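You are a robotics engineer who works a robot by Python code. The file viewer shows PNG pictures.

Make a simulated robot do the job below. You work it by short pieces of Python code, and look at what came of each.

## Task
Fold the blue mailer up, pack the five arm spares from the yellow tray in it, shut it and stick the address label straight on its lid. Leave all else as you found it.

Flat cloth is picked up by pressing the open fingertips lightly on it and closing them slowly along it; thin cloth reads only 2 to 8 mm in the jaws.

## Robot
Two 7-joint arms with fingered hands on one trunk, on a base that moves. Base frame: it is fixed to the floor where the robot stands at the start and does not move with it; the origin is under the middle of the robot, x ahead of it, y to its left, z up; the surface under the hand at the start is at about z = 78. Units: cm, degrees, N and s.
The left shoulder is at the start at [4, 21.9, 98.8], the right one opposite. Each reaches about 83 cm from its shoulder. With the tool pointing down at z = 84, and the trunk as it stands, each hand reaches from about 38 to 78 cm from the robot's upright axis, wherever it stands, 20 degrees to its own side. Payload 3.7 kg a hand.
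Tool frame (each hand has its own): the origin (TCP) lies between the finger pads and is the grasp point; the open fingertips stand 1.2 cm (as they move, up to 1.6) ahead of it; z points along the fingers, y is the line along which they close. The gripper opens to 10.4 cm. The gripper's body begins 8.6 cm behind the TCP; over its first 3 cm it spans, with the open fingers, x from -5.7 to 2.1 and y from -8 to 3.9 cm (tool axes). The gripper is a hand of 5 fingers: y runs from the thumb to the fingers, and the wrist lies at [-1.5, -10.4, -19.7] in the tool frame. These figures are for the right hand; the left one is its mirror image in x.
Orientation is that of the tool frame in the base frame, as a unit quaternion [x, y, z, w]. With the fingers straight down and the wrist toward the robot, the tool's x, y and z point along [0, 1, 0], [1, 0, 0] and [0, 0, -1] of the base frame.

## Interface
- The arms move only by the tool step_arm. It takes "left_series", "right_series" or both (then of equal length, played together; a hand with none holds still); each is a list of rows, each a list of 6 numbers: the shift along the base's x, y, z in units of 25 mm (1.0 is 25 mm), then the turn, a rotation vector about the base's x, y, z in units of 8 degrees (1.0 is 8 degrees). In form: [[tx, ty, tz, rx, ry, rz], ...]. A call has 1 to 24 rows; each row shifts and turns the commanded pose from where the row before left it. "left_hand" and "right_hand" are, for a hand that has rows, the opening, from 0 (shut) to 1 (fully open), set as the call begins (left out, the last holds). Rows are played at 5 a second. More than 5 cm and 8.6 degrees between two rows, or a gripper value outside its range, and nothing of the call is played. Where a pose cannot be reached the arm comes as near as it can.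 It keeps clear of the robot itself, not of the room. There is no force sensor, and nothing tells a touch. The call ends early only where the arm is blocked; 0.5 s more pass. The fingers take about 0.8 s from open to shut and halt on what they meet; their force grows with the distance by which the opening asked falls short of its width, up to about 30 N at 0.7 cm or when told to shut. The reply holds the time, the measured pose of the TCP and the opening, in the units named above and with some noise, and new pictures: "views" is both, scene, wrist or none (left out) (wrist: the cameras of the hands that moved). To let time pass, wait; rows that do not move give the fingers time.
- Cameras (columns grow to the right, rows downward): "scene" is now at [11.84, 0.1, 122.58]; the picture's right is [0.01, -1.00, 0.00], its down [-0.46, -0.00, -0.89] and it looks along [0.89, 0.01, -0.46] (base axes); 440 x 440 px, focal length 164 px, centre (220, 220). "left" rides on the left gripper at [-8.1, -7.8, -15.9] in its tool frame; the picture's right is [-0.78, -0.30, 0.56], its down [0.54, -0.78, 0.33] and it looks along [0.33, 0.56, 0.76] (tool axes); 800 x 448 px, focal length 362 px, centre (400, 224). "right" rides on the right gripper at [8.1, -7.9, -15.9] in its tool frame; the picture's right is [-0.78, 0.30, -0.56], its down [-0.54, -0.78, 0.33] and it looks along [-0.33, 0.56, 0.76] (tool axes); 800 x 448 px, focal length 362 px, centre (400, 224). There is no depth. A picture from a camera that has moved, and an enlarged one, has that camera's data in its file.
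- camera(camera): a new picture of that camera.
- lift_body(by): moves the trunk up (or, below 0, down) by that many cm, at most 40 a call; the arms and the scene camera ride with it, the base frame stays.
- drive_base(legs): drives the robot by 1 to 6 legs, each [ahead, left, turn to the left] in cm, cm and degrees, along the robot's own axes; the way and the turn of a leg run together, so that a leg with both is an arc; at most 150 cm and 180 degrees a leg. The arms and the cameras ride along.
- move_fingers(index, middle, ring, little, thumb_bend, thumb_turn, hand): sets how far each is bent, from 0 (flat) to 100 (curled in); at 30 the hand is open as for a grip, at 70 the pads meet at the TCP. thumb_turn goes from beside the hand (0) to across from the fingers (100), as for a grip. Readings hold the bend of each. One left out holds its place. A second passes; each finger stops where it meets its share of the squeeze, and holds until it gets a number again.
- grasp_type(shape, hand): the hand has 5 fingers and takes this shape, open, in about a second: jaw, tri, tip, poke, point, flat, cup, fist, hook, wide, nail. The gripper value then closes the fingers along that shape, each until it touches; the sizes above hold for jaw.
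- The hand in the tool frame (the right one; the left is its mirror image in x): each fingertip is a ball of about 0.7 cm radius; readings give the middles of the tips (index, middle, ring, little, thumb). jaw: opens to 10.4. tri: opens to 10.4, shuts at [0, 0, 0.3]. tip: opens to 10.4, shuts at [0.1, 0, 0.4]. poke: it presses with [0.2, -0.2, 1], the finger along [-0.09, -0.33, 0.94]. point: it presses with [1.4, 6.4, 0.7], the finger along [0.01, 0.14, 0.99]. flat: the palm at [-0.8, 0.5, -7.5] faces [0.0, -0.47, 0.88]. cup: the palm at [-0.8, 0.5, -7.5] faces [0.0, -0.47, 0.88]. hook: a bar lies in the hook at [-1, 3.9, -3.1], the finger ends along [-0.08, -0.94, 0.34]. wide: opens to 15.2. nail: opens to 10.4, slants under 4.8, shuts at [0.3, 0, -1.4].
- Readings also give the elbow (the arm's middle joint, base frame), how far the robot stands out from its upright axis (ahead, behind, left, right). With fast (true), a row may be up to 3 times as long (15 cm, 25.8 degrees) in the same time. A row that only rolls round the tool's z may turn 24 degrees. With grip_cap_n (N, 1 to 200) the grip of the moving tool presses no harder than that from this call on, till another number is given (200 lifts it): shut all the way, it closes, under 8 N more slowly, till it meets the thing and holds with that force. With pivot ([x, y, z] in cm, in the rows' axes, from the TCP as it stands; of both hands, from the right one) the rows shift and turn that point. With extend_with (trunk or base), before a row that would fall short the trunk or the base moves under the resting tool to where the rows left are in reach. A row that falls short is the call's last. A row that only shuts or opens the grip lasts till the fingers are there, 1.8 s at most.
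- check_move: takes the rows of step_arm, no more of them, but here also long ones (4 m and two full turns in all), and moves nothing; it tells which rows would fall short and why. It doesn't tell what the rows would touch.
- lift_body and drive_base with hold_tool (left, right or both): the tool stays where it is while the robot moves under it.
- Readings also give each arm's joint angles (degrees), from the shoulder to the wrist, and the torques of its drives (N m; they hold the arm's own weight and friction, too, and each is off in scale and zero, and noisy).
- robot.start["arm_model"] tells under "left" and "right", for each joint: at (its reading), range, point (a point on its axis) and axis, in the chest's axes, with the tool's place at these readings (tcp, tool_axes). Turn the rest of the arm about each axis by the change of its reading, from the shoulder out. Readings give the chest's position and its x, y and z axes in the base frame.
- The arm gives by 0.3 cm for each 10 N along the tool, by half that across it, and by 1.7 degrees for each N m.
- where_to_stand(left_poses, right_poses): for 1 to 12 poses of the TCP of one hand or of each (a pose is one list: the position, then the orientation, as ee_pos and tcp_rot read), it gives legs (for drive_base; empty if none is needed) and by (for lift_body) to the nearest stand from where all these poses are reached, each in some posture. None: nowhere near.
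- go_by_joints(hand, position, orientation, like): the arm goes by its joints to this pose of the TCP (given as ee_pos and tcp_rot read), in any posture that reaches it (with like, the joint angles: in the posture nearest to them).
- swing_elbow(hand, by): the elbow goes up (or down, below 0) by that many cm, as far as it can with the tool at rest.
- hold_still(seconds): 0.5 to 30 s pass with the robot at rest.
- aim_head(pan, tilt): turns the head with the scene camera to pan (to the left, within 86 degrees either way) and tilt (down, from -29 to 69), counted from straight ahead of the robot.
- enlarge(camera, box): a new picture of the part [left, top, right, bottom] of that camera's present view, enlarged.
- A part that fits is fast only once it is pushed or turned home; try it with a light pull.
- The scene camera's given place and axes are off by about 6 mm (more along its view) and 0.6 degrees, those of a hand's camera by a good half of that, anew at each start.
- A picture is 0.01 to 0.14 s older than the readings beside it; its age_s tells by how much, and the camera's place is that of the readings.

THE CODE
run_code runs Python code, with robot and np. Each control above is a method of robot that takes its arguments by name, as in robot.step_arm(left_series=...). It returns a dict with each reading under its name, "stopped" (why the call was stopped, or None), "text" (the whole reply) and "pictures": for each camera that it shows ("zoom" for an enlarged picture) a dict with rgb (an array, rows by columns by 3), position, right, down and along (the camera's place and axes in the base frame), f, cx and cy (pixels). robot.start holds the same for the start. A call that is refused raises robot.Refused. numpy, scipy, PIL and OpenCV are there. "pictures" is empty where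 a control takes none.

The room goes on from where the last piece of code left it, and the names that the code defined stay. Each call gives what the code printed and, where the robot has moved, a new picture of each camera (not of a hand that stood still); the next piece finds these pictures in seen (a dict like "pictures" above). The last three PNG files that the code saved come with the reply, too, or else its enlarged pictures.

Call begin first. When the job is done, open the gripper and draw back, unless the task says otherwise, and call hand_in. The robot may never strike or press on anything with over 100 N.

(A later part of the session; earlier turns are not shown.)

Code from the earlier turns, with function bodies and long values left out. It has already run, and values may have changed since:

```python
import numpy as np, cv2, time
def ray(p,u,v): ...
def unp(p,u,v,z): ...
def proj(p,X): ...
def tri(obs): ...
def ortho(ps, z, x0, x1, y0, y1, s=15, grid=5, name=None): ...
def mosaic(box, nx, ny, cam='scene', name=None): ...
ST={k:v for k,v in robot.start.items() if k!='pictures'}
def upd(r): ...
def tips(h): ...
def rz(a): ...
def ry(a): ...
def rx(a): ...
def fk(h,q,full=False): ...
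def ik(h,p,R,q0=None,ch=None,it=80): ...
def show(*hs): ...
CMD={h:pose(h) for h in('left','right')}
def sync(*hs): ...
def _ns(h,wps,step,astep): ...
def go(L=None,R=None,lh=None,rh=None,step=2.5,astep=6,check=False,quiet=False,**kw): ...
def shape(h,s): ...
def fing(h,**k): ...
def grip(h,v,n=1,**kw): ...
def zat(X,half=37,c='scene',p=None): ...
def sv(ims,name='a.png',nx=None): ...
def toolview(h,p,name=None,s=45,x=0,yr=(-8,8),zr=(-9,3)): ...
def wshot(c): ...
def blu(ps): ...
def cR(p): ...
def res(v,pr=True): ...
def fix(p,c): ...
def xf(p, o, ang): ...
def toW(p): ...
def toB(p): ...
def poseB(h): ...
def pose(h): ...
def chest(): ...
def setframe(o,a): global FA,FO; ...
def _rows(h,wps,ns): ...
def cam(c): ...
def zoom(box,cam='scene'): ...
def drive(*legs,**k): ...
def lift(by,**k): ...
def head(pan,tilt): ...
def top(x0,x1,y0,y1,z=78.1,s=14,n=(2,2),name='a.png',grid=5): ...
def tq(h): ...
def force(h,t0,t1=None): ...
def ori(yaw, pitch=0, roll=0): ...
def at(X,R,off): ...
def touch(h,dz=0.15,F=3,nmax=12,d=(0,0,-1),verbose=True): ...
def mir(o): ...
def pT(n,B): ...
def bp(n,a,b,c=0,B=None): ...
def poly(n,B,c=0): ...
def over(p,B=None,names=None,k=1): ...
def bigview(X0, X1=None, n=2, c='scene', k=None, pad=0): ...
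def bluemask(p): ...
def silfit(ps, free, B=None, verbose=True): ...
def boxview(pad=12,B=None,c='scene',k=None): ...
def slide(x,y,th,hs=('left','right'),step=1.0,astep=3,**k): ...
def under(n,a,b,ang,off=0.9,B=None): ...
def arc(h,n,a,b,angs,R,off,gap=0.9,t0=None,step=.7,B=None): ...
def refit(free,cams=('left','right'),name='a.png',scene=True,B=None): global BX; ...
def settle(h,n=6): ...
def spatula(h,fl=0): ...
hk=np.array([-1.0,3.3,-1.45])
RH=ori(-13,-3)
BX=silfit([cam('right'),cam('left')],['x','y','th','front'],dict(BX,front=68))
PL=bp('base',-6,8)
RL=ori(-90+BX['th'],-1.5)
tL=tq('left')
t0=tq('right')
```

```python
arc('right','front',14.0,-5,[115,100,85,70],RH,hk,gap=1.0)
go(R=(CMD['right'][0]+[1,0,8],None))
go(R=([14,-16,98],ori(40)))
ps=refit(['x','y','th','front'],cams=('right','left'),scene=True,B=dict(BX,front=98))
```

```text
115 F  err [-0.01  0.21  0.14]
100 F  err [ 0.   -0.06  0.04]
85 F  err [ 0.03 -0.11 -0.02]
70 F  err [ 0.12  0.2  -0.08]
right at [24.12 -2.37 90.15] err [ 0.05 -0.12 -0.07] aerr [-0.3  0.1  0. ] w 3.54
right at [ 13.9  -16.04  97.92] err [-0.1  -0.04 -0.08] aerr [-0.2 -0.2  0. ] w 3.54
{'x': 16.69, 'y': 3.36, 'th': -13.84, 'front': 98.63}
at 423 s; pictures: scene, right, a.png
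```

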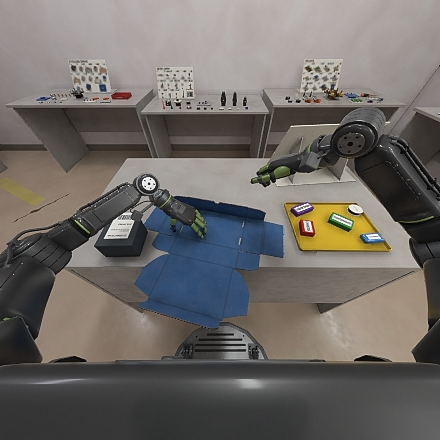

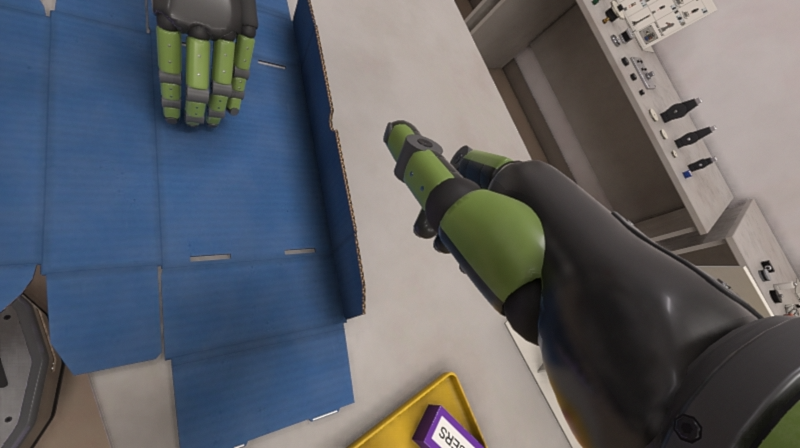

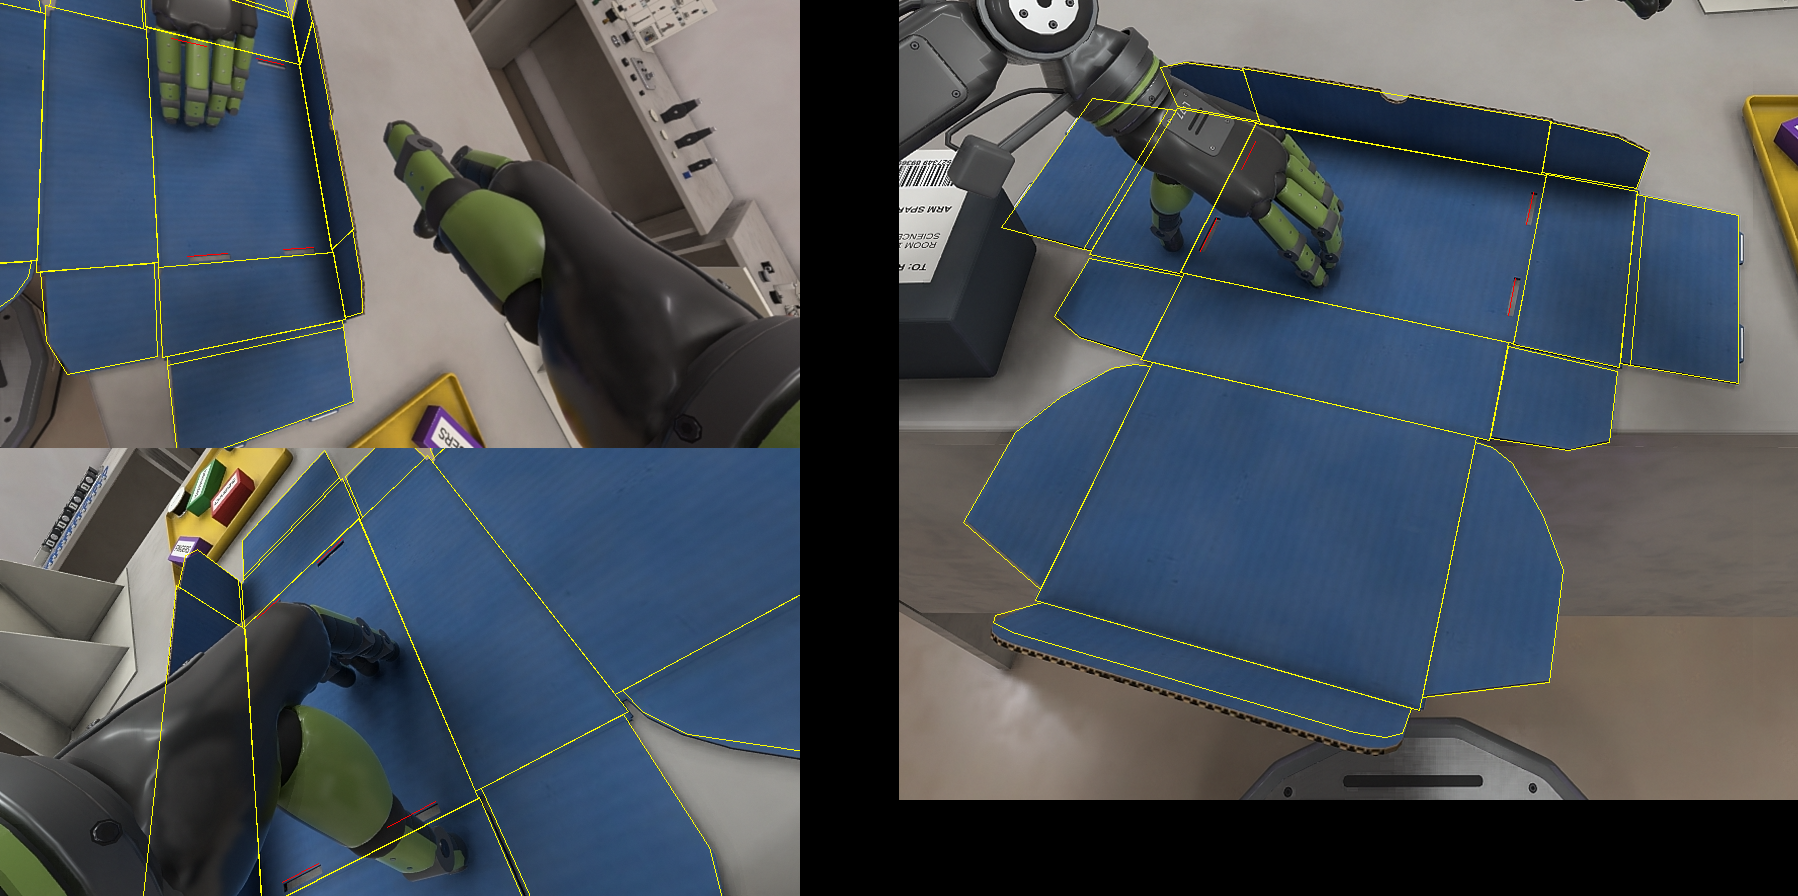

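```python
th=spatula('right')
RS=ori(-8,18)
def inner(n,a,b,ang,off=0.9,B=None): return bp(n,a,b,off,dict(B or BX,**{n:ang}))
P=inner('front',13.8,-7,98,2.5)
go(R=[at(P+[0,0,12],RS,th),at(P,RS,th)],step=2)
t0=tq('right')
for ang in(95,88,80,73):
    go(R=at(inner('front',13.8,-7,ang),RS,th),step=.7,quiet=True);print(ang,force('right',t0))
Bh=silfit([cam('right'),cam('left')],['x','y','th','front'],dict(BX,front=75))
go(R=at(inner('front',13.8,-7,105),RS,th),step=.7)
ps=refit(['x','y','th','front'],cams=('right','left'),scene=False,B=dict(BX,front=90))
```

```text
right spatula [1.0, 1.0, 0.0, 0.0, 39.0, 100.0] [0.1, -3.08, -1.52]
right at [22.98 -5.01 83.07] err [ 0.08  0.01 -0.1 ] aerr [ 0.  -0.1  0.2] w 11.21
95 [-1.17 -0.76  0.56]
88 [-1.92 -0.71 -0.47]
80 [-3.87 -0.15 -0.24]
73 [-4.35 -0.67  0.26]
{'x': 16.62, 'y': 3.4, 'th': -13.82, 'front': 73.79}
right at [23.88 -5.38 83.08] err [ 0.1  -0.14 -0.07] aerr [-0.  -0.   0.2] w 11.19
{'x': 16.67, 'y': 3.41, 'th': -13.72, 'front': 85.12}
at 450 s; pictures: scene, right, a.png
```

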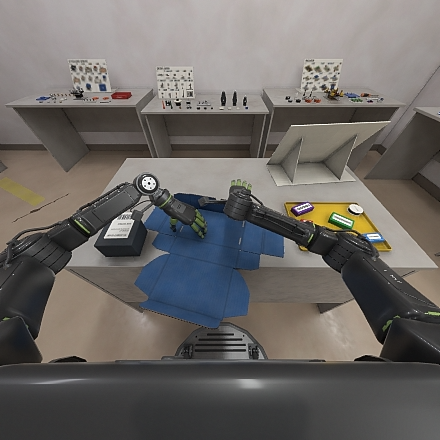

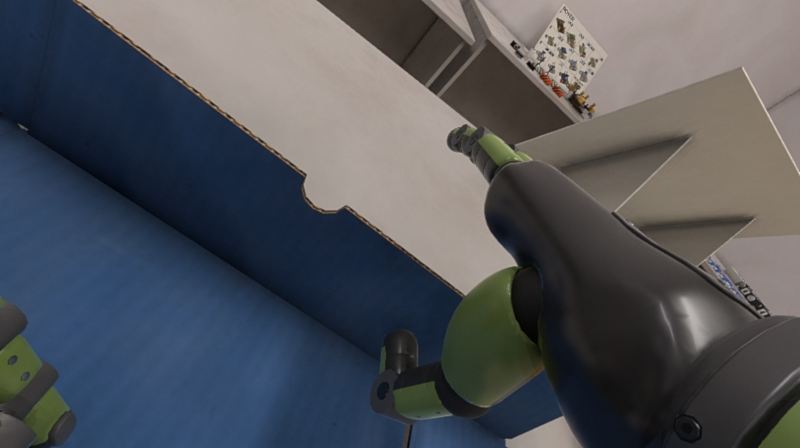

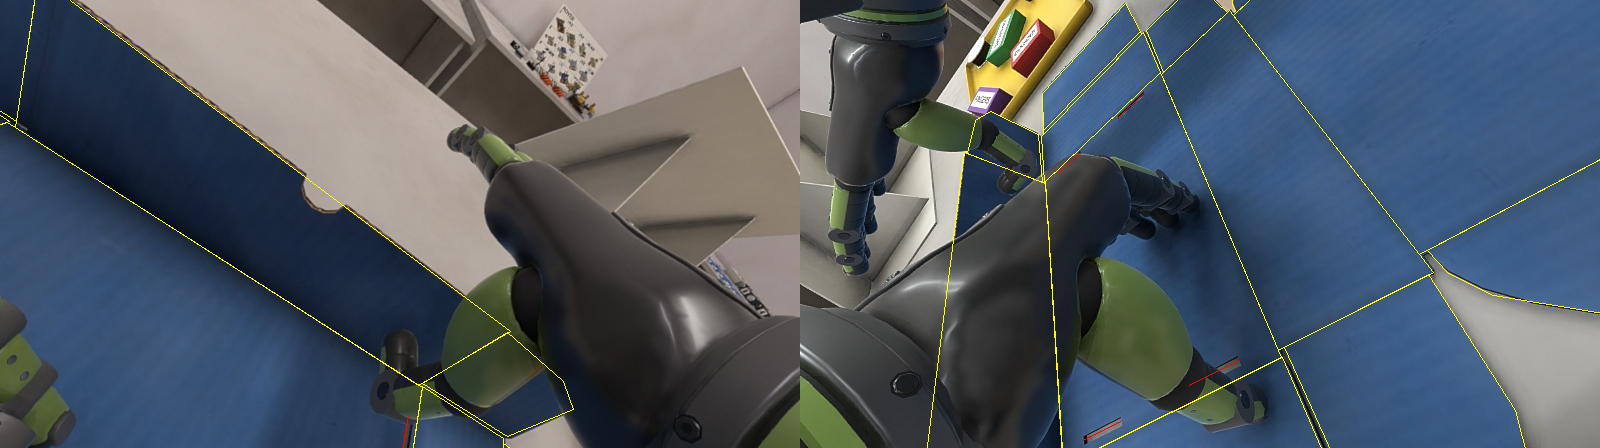

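```python
go(R=[(CMD['right'][0]+[-1,0,12],None),([5,-22,100],ori(55,20))])
go(L=(CMD['left'][0]+[0,0,4],None),step=1)
PL=bp('base',-1,8);go(L=([PL[0],PL[1],82],None))
shape('right','flat');fing('right',ring=100,little=100);settle('right');print(ST['right_fingertips'])
mt=np.array([-1.1,10.44,-1.65])
print([bp('back',-15.2,b) for b in(-11,-8,-5)])
c0,Rc=chest()
def iktest(h,wps,dc=(0,0,0),q0=None):
    q=q0;ch=(c0+np.array(dc),Rc)
    for p,R in wps:
        q,e=ik(h,p,R,q,ch);_,_,pts,_=fk(h,q,True);pts=pts@Rc.T+ch[0]
        print('  e %.2f'%e,np.round(q).astype(int),'elb',pts[3].round(0),'wr',pts[5].round(0))
    return q
for dc in((-4,0,0),(-8,0,-3)):
  for yaw,pit in((30,50),(45,52),(60,52)):
    print(dc,yaw,pit);R_=ori(yaw,pit)
    iktest('right',[at([-6,-8,92],ori(yaw,35),mt),at([-8,-8,76],R_,mt),at([-1.8,-1,76.5],R_,mt),at([5,-2,84],ori(yaw,40),mt)],dc)
  print('left');iktest('left',[([PL[0],PL[1],78],CMD['left'][1]),([22.5,22.6,78],CMD['left'][1])],dc)
sv([cam('scene')])
```

```text
right at [  5.15 -21.8  100.06] err [0.15 0.2  0.06] aerr [-0.1 -0.1 -0. ] w 11.19
left at [12.96 12.66 81.9 ] err [ 0.14 -0.17 -0.1 ] aerr [-0.1 -0.1 -0.1] w 10.15
left at [17.82 11.28 81.88] err [ 0.22 -0.14 -0.12] aerr [-0.1 -0.1 -0.1] w 10.15
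right flat [1.0, 1.0, 0.0, 0.0, 34.0, 15.0] [[1.1, 9.56, -2.41], [-0.97, 10.48, -1.89], [-3.29, 9.68, -2.34], [-5.37, 7.57, -3.7], [4.85, 5.29, -4.62]]
right [1.0, 1.0, 74.0, 72.0, 34.0, 19.0] [[1.1, 9.56, -2.41], [-0.97, 10.48, -1.89], [-2.57, 0.06, -0.64], [-4.73, 0.03, -1.22], [4.06, 5.57, -4.55]]
[[1.1, 9.56, -2.41], [-0.97, 10.48, -1.89], [-2.53, -0.92, -6.34], [-3.89, -0.99, -6.67], [4.06, 5.57, -4.55]]
[array([-0.71, -3.67, 78.15]), array([ 0.01, -0.76, 78.15]), array([ 0.72,  2.16, 78.15])]
(-4, 0, 0) 30 50
  e 5.45 [ 12  71 -93 143  96  56 -72] elb [-31. -51.  98.] wr [-30. -24.  87.]
  e 0.00 [  7  52 -95 110  80  65 -56] elb [-31. -46.  89.] wr [-31. -22.  72.]
  e 0.00 [ 12  41 -90 107  91  57 -65] elb [-28. -41.  85.] wr [-25. -15.  72.]
  e 0.00 [ 23  49 -82 129 131  50 -93] elb [-24. -45.  89.] wr [-19. -16.  84.]
(-4, 0, 0) 45 52
  e 3.51 [  55   87 -118  143   89   29  -45] elb [-31. -54. 107.] wr [-23. -30.  91.]
  e 0.01 [  35   53 -123  105   76   67  -41] elb [-23. -46.  93.] wr [-27. -27.  71.]
  e 0.00 [  38   44 -117  104   87   59  -46] elb [-19. -43.  90.] wr [-21. -20.  71.]
  e 0.00 [  56   56 -112  125  120   39  -65] elb [-18. -47.  99.] wr [-14. -22.  84.]
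(-4, 0, 0) 60 52
  e 1.15 [ 105   96 -146  143  163   -7 -111] elb [-35. -54. 108.] wr [-19. -33.  96.]
  e 0.00 [ -25   45  -28  100  162  -41 -145] elb [-41. -44.  88.] wr [-21. -32.  71.]
  e 0.00 [ -10   38  -38   98  157  -30 -138] elb [-36. -40.  84.] wr [-15. -25.  71.]
  e 0.00 [  21   58  -61  116  156   -6 -111] elb [-26. -48.  93.] wr [ -8. -26.  84.]
left
  e 0.00 [ 67  22 -63  53  97 -83 -80] elb [-6. 32. 99.] wr [21. 21. 98.]
  e 0.68 [  79    9  -63    3   97  -93 -116] elb [ -2.  25. 105.] wr [26. 30. 99.]
(-8, 0, -3) 30 50
  e 6.64 [ -2  73 -59 143 -73 -36 112] elb [-37. -52.  96.] wr [-27. -26.  86.]
  e 0.00 [ -10   52  -66  116 -103  -46  124] elb [-40. -46.  86.] wr [-31. -22.  72.]
  e 0.00 [ -3  38 -62 112 -90 -35 109] elb [-38. -40.  81.] wr [-25. -15.  72.]
  e 0.00 [ 14  45 -61 129 -32 -42  69] elb [-31. -43.  84.] wr [-19. -16.  84.]
(-8, 0, -3) 45 52
  e 3.54 [ 26  87 -71 143 105  15 -47] elb [-35. -54. 104.] wr [-22. -31.  92.]
  e 0.00 [ 11  60 -84 110  64  45 -33] elb [-34. -49.  90.] wr [-27. -27.  71.]
  e 0.00 [ 16  48 -78 107  75  33 -42] elb [-31. -44.  85.] wr [-21. -20.  71.]
  e 0.00 [ 37  57 -79 124 141  23 -88] elb [-26. -48.  92.] wr [-14. -22.  84.]
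(-8, 0, -3) 60 52
  e 0.02 [ -37   88    4  142  163   -4 -102] elb [-36. -54. 105.] wr [-19. -32.  95.]
  e 0.00 [ -22   43  -22  104  151  -39 -130] elb [-45. -43.  84.] wr [-21. -32.  71.]
  e 0.00 [  -5   37  -35  100  145  -28 -122] elb [-38. -40.  81.] wr [-15. -25.  71.]
  e 0.01 [ 33  58 -67 113 141  -6 -89] elb [-27. -48.  92.] wr [ -8. -26.  84.]
left
  e 0.01 [ 74  13 -63  32  98 -88 -89] elb [-7. 27. 99.] wr [21. 21. 98.]
  e 3.43 [  82   10  -64    3   97  -94 -112] elb [ -6.  26. 103.] wr [22. 31. 99.]
at 466 s; pictures: scene, right, left, a.png
```

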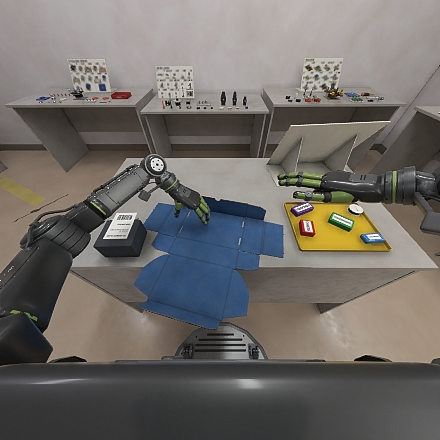

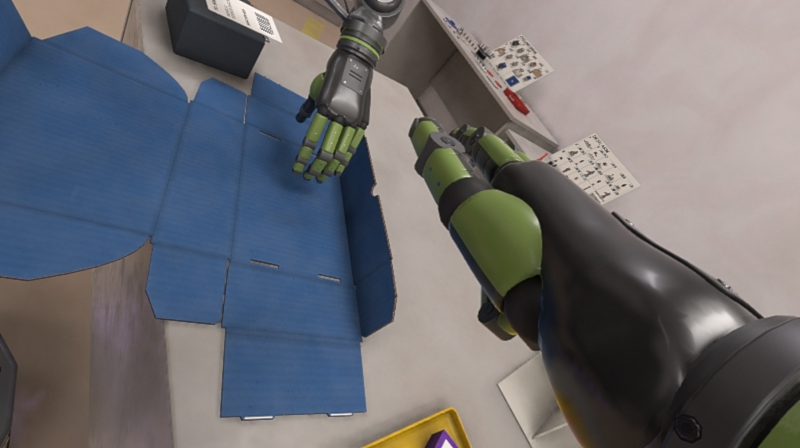

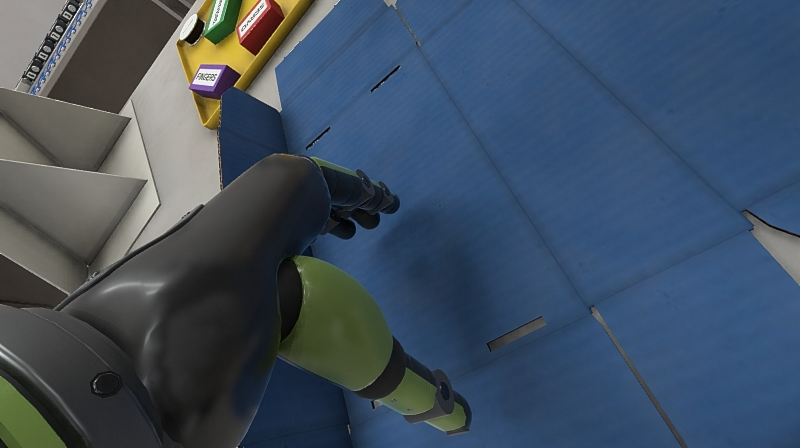

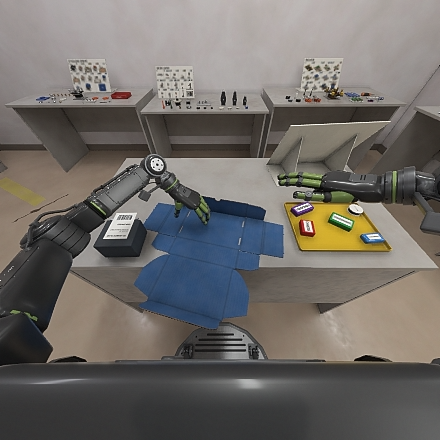

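```python
drive([-4,0,0],hold_tool='both')
PL=bp('base',-1,8);RL=ori(-90+BX['th'],-1.5)
go(L=([PL[0],PL[1],81],RL));tL=tq('left')
go(L=([PL[0],PL[1],78.0],None),step=.6);print('FL',force('left',tL))
mt=np.array([-1.0,10.48,-1.85])
W=[at([-3,-15,92],ori(55,22),mt),at([-6,-15,82],ori(52,35),mt),at([-7,-15,75.5],ori(48,52),mt)]
go(R=W,check=True)
go(R=W,step=2);show('right');print(tips('right'))
```

```text
robot [1.1, -7.98, -5.1] chest W [-37.31  -0.12 109.98]
left at [17.53 11.47 81.19] err [-0.07  0.05  0.19] aerr [ 0.  -0.1  0.1] w 10.15
left at [17.64 11.37 79.24] err [ 0.04 -0.05  1.24] aerr [-2.4 -0.4  0.2] w 10.01
FL [-0.29  2.39 19.75]
every row is in reach
right fingertips at the last pose, as now bent (base frame): [[28.2, -25.3, 75.2], [30.4, -26.2, 75.6], [23.6, -34.4, 69.4], [24.3, -35.7, 69.5], [23.2, -26.0, 73.4]]
right at [-10.95 -17.92  66.26] err [0.13 0.12 0.16] aerr [-0.4 -0.   0.1] w 3.87
right p [-10.95 -17.92  66.26] z [ 0.53  0.58 -0.62] y [0.41 0.46 0.79] w 3.87 q [ -36   13   13   98  122  -62 -117] elb [-13.65, -36.87, 83.99]
[[ -9.11 -14.16  75.25]
 [ -6.92 -14.81  75.66]
 [-12.78 -23.73  69.48]
 [-11.97 -24.86  69.63]
 [-14.08 -15.28  73.43]]
at 477 s; pictures: scene, right, left
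```

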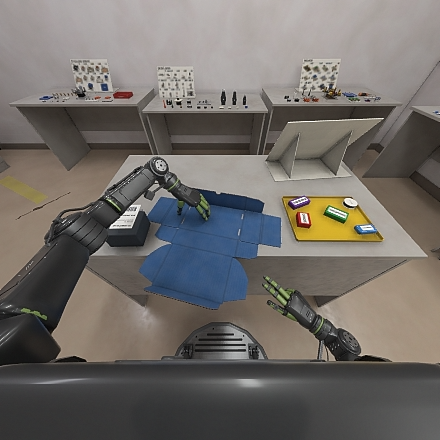

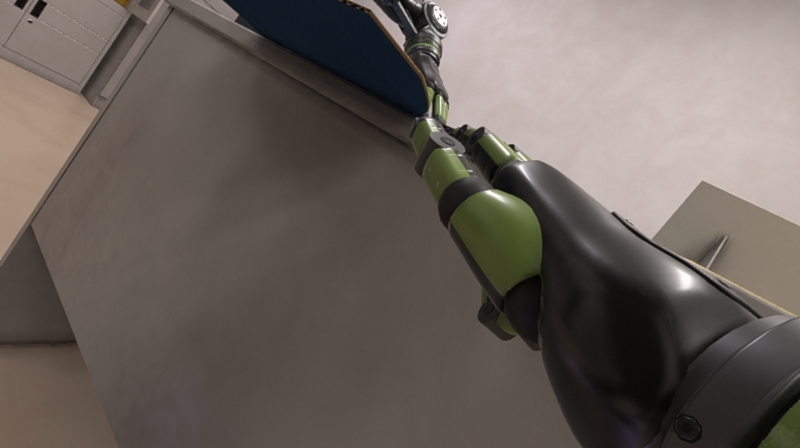

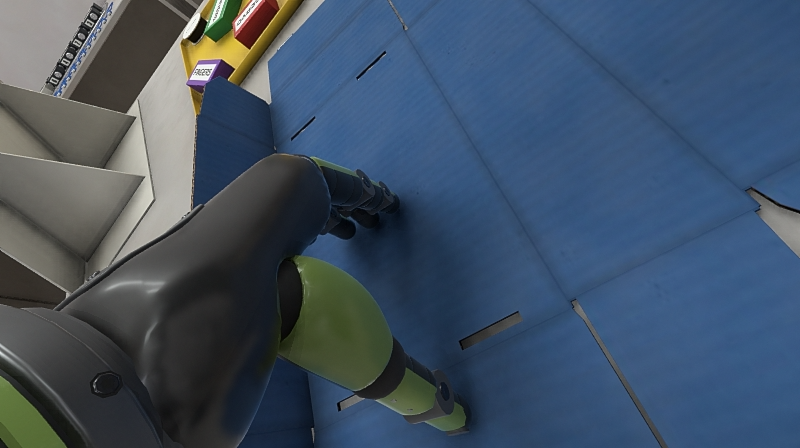

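```python
P=bp('back',-17.1,-8);print(P)
go(R=at([P[0],P[1],76.2],ori(45,52),mt),step=1.5);print(tips('right')[:2])
t0=tq('right')
for al,r_,yaw,pit in((3,9.2,45,52),(15,9.2,42,50),(30,8.9,36,45),(45,8.3,30,36),(58,7.3,25,28),(70,6.5,20,22)):
    if not arc('right','back',-7.9-r_,-8,[al],ori(yaw,pit),mt,t0=t0,gap=.95):break
    print('   ',ST['right_fingertips'][1],tips('right')[1],toW(ST['right_elbow']))
ps=refit(['x','y','th','back','lid'],cams=('right','left'),scene=True,B=dict(BX,back=66,lid=0))
```

```text
[-1.84 -0.31 78.15]
right at [-6.09 -2.95 66.93] err [-0.01  0.18  0.13] aerr [-0.2 -0.  -0.2] w 3.87
[[-4.04  0.67 75.94]
 [-1.89 -0.11 76.34]]
3 F [ 0.95  1.27 -1.01] err [-0.11  0.15  0.03]
    [-0.97, 10.51, -1.8] [-1.96 -0.07 77.7 ] [-47.12 -28.02  82.22]
15 F [-0.08  1.22 -2.79] err [0.02 0.21 0.08]
    [-0.98, 10.21, -1.63] [-1.7  -0.11 79.31] [-47.66 -29.65  83.09]
30 F [ 1.04  6.09 -6.83] err [ 0.12  0.   -0.09]
    [-0.97, 10.15, -1.33] [-0.63 -0.39 81.06] [-41.95 -38.6   84.43]
45 F [-4.52  6.63 -6.36] err [-0.17 -0.01 -0.01]
    [-0.86, 10.18, -1.51] [ 0.45 -0.82 82.9 ] [-36.26 -41.31  85.12]
58 F [-11.5    3.08  -3.33] err [-0.08  0.17 -0.03]
    [-0.72, 10.24, -1.54] [ 2.24 -0.93 83.47] [-32.97 -39.65  83.55]
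70 F [-13.68   0.81   1.36] err [-0.31  0.25  0.29]
    [-0.74, 10.57, -2.0] [ 3.59 -1.17 84.53] [-31.19 -35.91  81.84]
{'x': 16.65, 'y': 3.11, 'th': -12.88, 'back': 66.58, 'lid': -1.12}
at 492 s; pictures: scene, right, left, a.png
```

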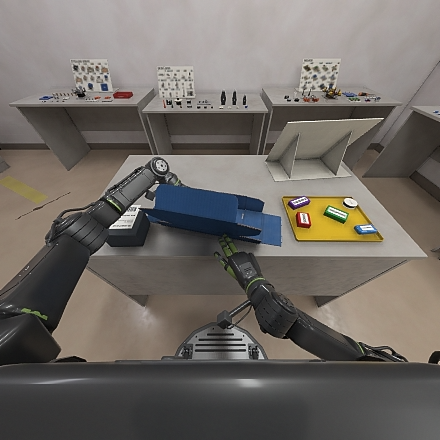

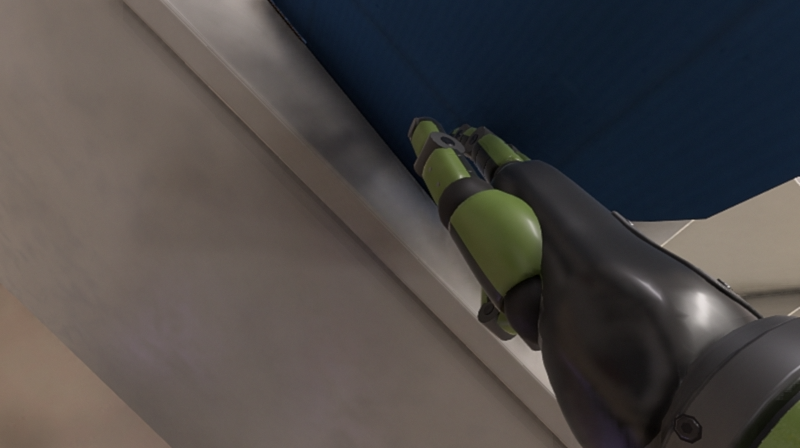

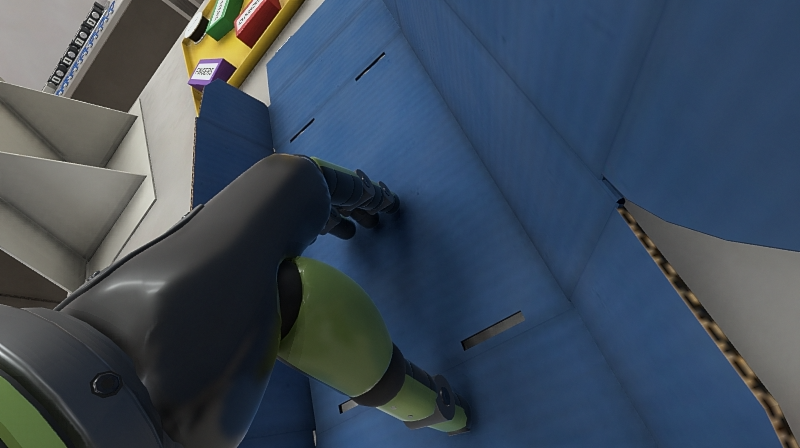

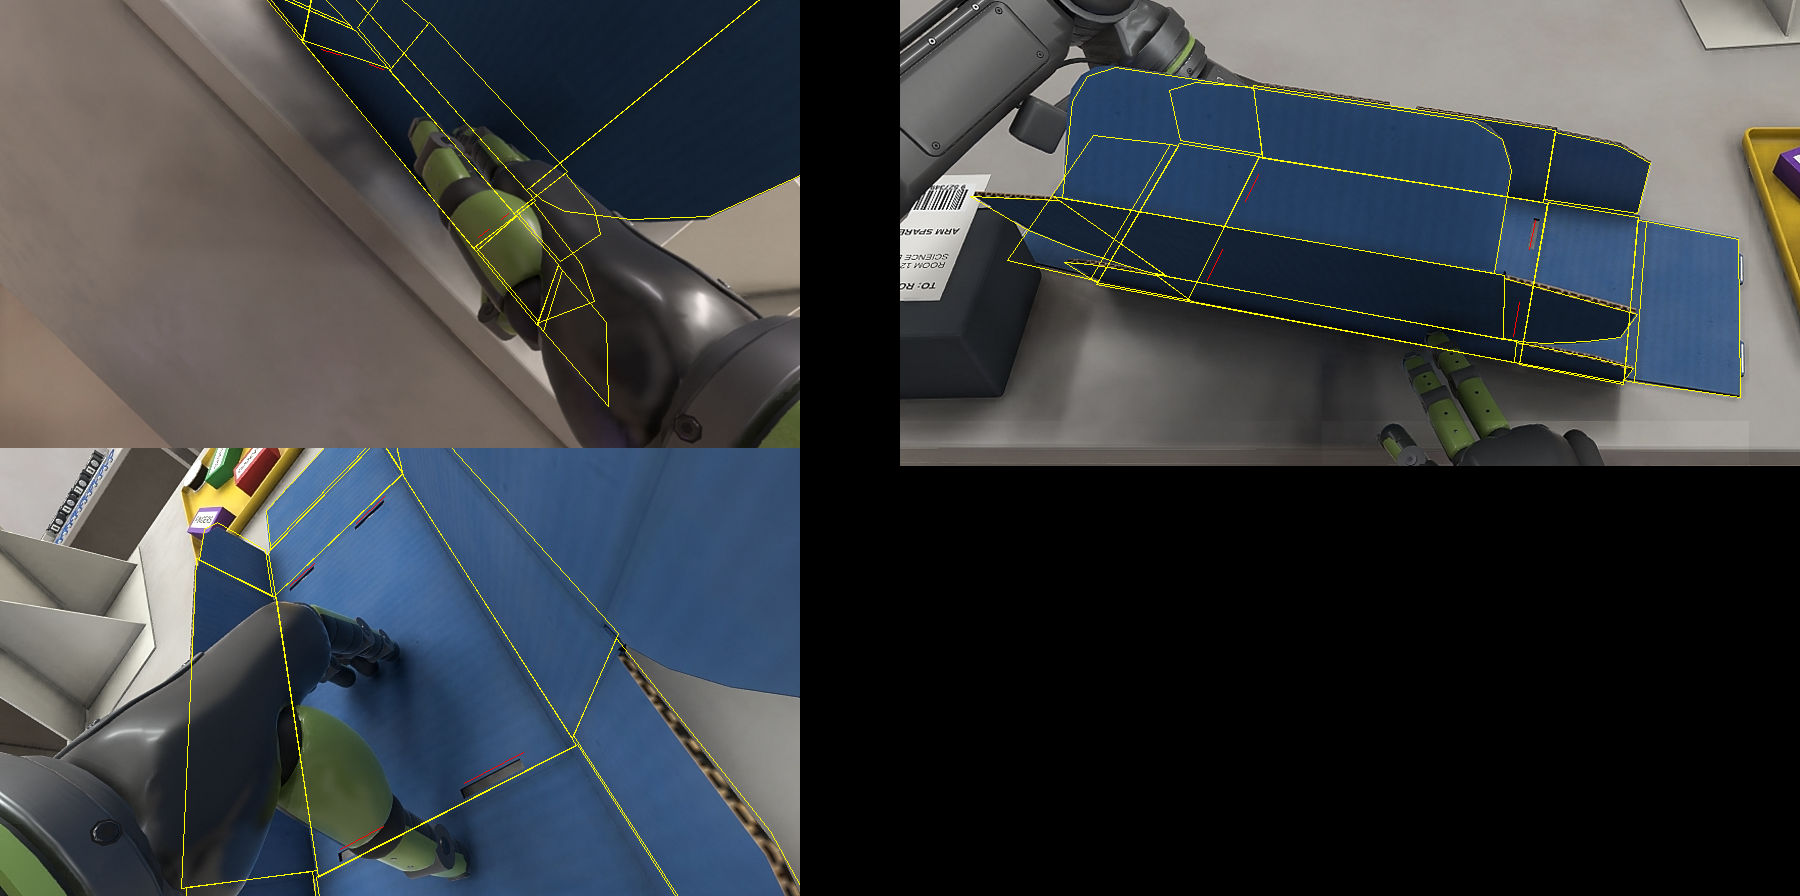

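```python
arc('right','back',-14.6,-8,[58,45],ori(20,28),mt,gap=1.2)
go(R=(CMD['right'][0]+[-2,0,.5],None),step=1)
go(L=(CMD['left'][0]+[0,0,5],None),step=1)
drive([3.5,0,0],hold_tool='both')
BX=silfit([cam('left'),boxview()],['x','y','th','back'],dict(BX,back=50,lid=0))
PL=bp('base',1,19.5);RL=ori(-92,-1.5)
go(L=([PL[0],PL[1],83],RL),check=True)
go(L=[([PL[0],PL[1],83],RL),([PL[0],PL[1],81],RL)]);tL=tq('left')
go(L=([PL[0],PL[1],77.9],None),step=.6);print('FL',force('left',tL),tips('left'))
RP=ori(15,26)
go(R=[at(under('back',-14.4,-8,48,2.5),RP,mt),at(under('back',-14.4,5,48,2.5),RP,mt)],step=1.5);show()
t0=tq('right')
arc('right','back',-14.3,5,[55,70,80,90,100],lambda a:ori(15,26-(a-55)*.15),mt,t0=t0,gap=.95)
ps=refit(['x','y','th','back'],cams=('right','left'),scene=True,B=dict(BX,back=96,lid=0))
```

```text
58 F  err [0.1  0.11 0.37]
45 F  err [0.06 0.36 0.19]
right at [-8.44 -3.35 76.13] err [0.06 0.26 0.14] aerr [-0.1 -0.1 -0.2] w 3.87
left at [17.62 11.53 83.05] err [0.03 0.11 0.05] aerr [-0.1 -0.1  0.1] w 9.61
robot [3.7, -8.67, -5.4] chest W [-34.97   0.21 110.01]
{'x': 17.04, 'y': 3.06, 'th': -12.74, 'back': 39.58}
every row is in reach
left fingertips at the last pose, as now bent (base frame): [[61.4, 1.8, 82.6], [63.1, 1.6, 82.5], [64.8, 1.3, 82.9], [66.3, 1.3, 84.8], [63.5, 13.6, 83.1]]
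left at [22.34 21.89 81.09] err [0.02 0.03 0.09] aerr [-0.1 -0.1 -0.2] w 9.61
left at [22.22 21.72 79.25] err [-0.09 -0.14  1.35] aerr [-2.5 -0.9  0. ] w 9.47
FL [-0.74  1.85 20.12] [[21.43 15.84 78.97]
 [23.07 15.74 79.09]
 [24.75 15.66 79.43]
 [26.31 15.84 81.25]
 [22.32 27.69 79.06]]
right at [-4.42  9.57 75.12] err [-0.23 -0.22  0.07] aerr [ 0.1 -0.1  0.2] w 3.87
left p [22.18 21.76 79.34] z [ 0.02 -0.02 -1.  ] y [-0.04 -1.    0.02] w 9.27 q [ 65  30 -54  49  97 -85 -82] elb [37.2, 24.78, 99.09]
right p [-4.42  9.57 75.12] z [ 0.42  0.12 -0.9 ] y [0.87 0.23 0.44] w 3.87 q [  -4    3  -67  118  130   71 -131] elb [4.25, -30.84, 78.39]
55 F [-4.36 -0.76 -0.69] err [-0.14 -0.07  0.07]
70 F [-5.99 -2.4  -0.8 ] err [-0.14 -0.16 -0.02]
80 F [-7.07 -2.64  0.21] err [-0.17 -0.12  0.01]
90 F [-7.35 -2.51 -0.6 ] err [-0.17 -0.11  0.01]
100 F [-9.49 -2.69  0.77] err [-0.19 -0.16  0.08]
{'x': 17.18, 'y': 3.03, 'th': -12.4, 'back': 96.29}
at 528 s; pictures: scene, right, left, a.png
```

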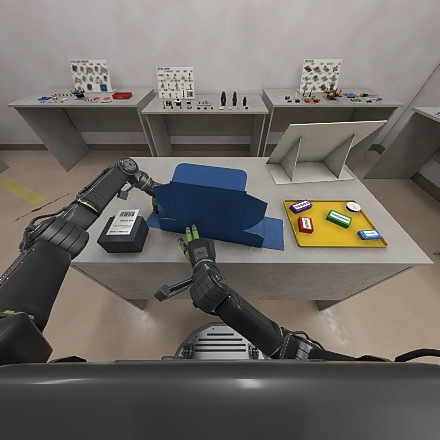

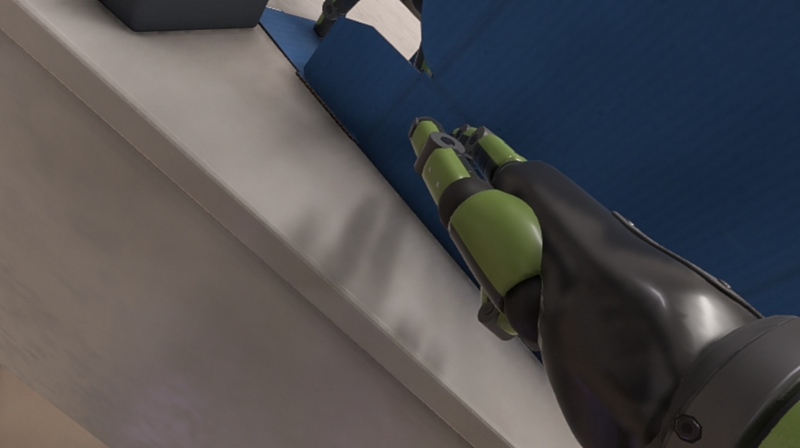

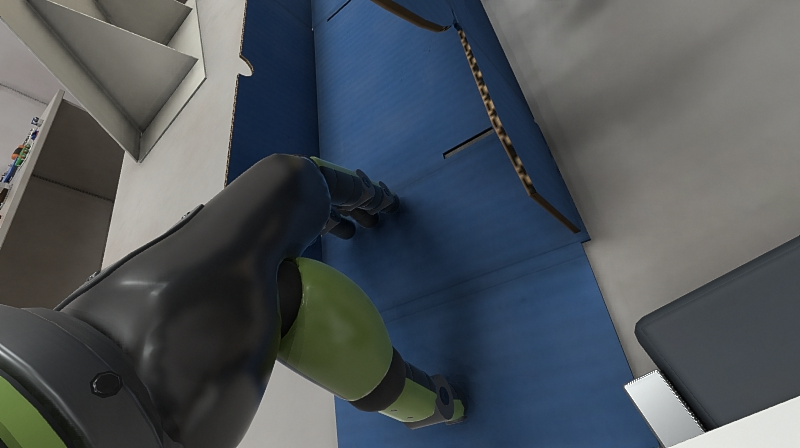

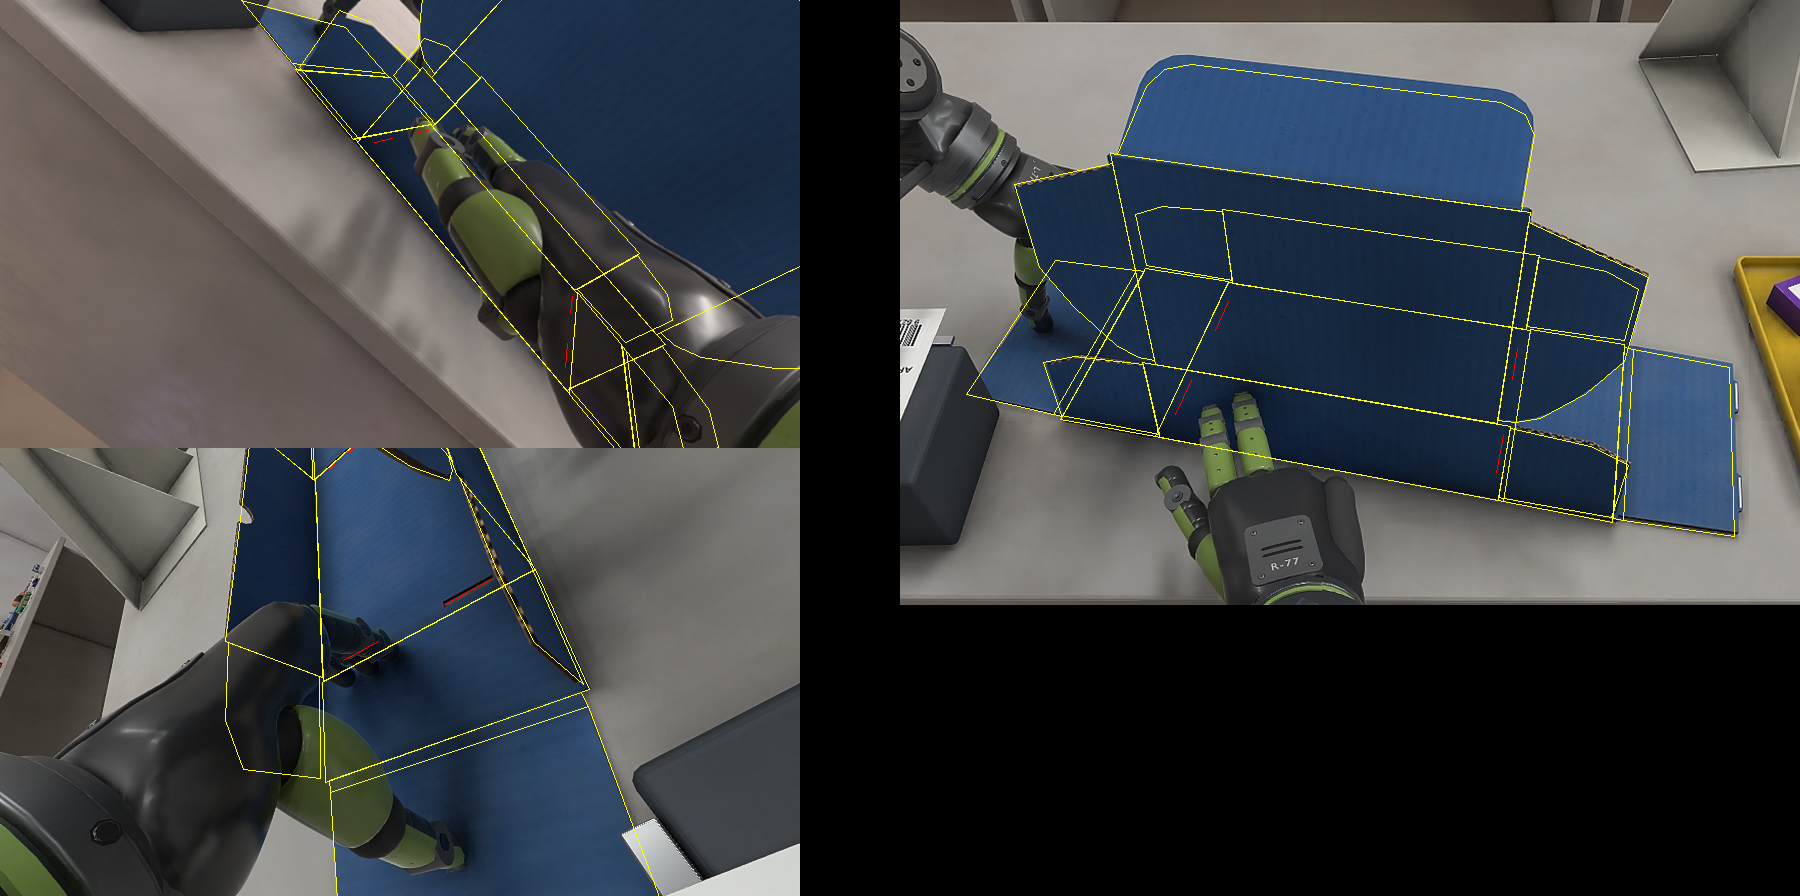

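```python
RP=ori(15,19)
arc('right','back',-14.3,5,[108,114,120],RP,mt,t0=t0,gap=.95)
Bh=silfit([cam('left'),boxview()],['x','y','th','back'],dict(BX,back=116))
sv([over(cam('left'),Bh)],'b.png')
arc('right','back',-14.3,5,[105,90,75,60],RP,mt,gap=1.0)
ps=refit(['x','y','th','back'],cams=('left',),scene=True,B=dict(Bh,back=82))
```

```text
108 F [-9.52 -2.21  0.55] err [-0.13 -0.26  0.06]
114 F [-10.58  -2.1    1.08] err [-0.07 -0.16  0.09]
120 F [-10.1   -1.78   1.38] err [-0.2  -0.03  0.06]
{'x': 17.17, 'y': 2.9, 'th': -12.25, 'back': 115.99}
105 F  err [-0.04 -0.    0.02]
90 F  err [-0.05 -0.05  0.06]
75 F  err [-0.19 -0.21  0.2 ]
60 F  err [ 0.04 -0.11  0.1 ]
{'x': 17.21, 'y': 2.95, 'th': -12.52, 'back': 84.7}
at 544 s; pictures: scene, right, b.png, a.png
```

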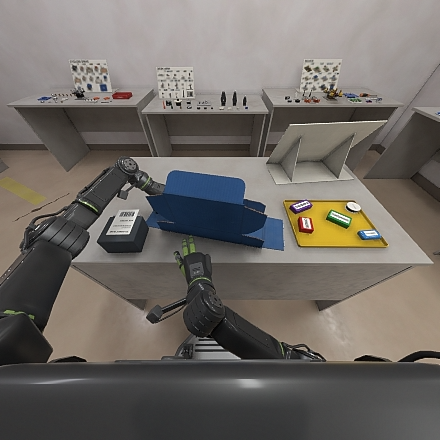

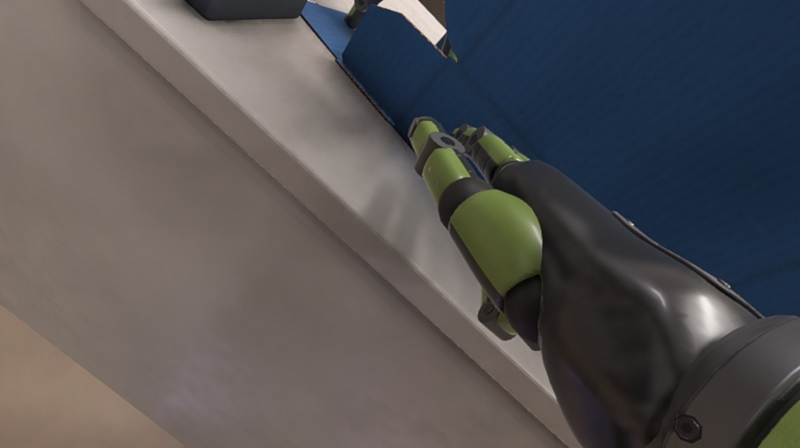

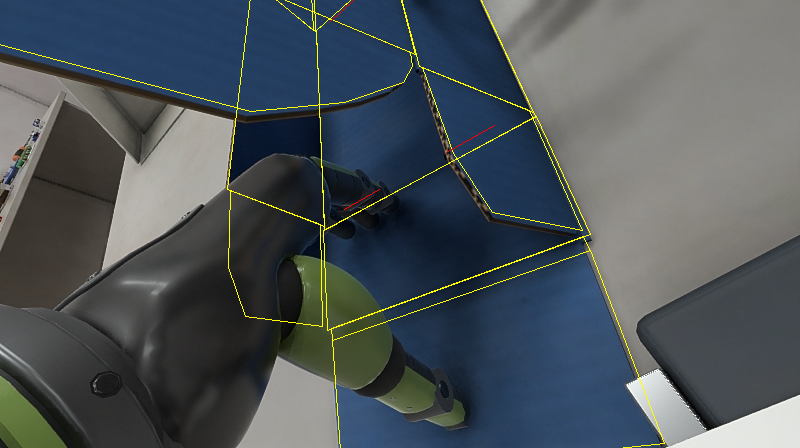

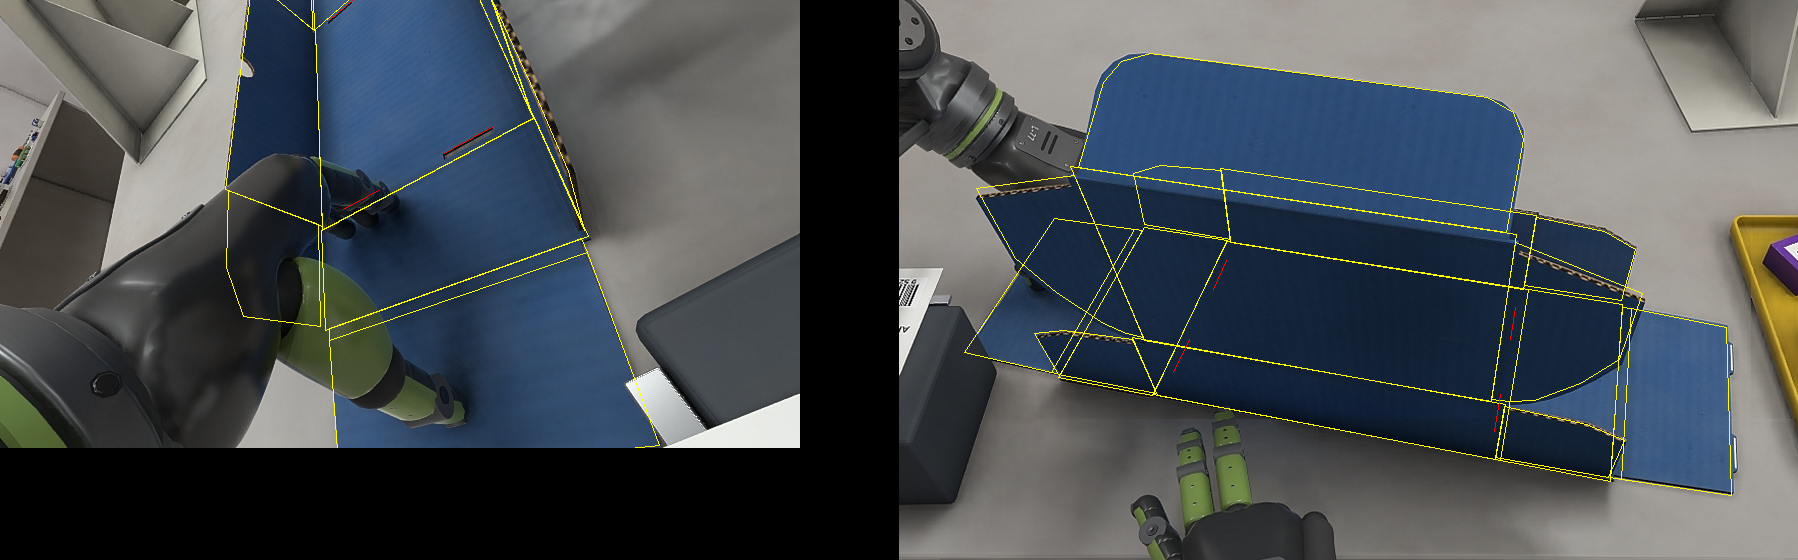

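```python
arc('right','back',-14.3,5,[90,105,118,126],RP,mt,gap=.95)
upd(robot.hold_still(seconds=2))
arc('right','back',-14.3,5,[105,85,65],RP,mt,gap=1.0)
go(R=[(CMD['right'][0]+[-3,-4,4],None),at([-2,-14,92],ori(45,15),mt)],step=2)
show('right')
ps=refit(['x','y','th','back','lid','tuck'],cams=('left','right'),scene=True,B=dict(BX,back=87))
```

```text
90 F  err [-0.1   0.03 -0.06]
105 F  err [-0.09 -0.02  0.13]
118 F  err [-0.05  0.    0.  ]
126 F  err [-0.14  0.03  0.23]
105 F  err [-0.12 -0.03  0.2 ]
85 F  err [-0.05 -0.09 -0.08]
65 F  err [-0.12 -0.08  0.05]
right at [-5.75  1.48 83.1 ] err [ 3.77 21.59 -4.4 ] aerr [  1.5  -3.2 -25.7] w 3.87
right p [-5.75  1.48 83.1 ] z [ 0.3   0.1  -0.95] y [0.89 0.31 0.32] w 3.87 q [  13   14  -69  144  154   99 -138] elb [13.22, -37.72, 79.79]
{'x': 17.15, 'y': 2.89, 'th': -12.32, 'back': 90.62, 'lid': 4.9, 'tuck': 59.76}
at 567 s; pictures: scene, right, a.png
```

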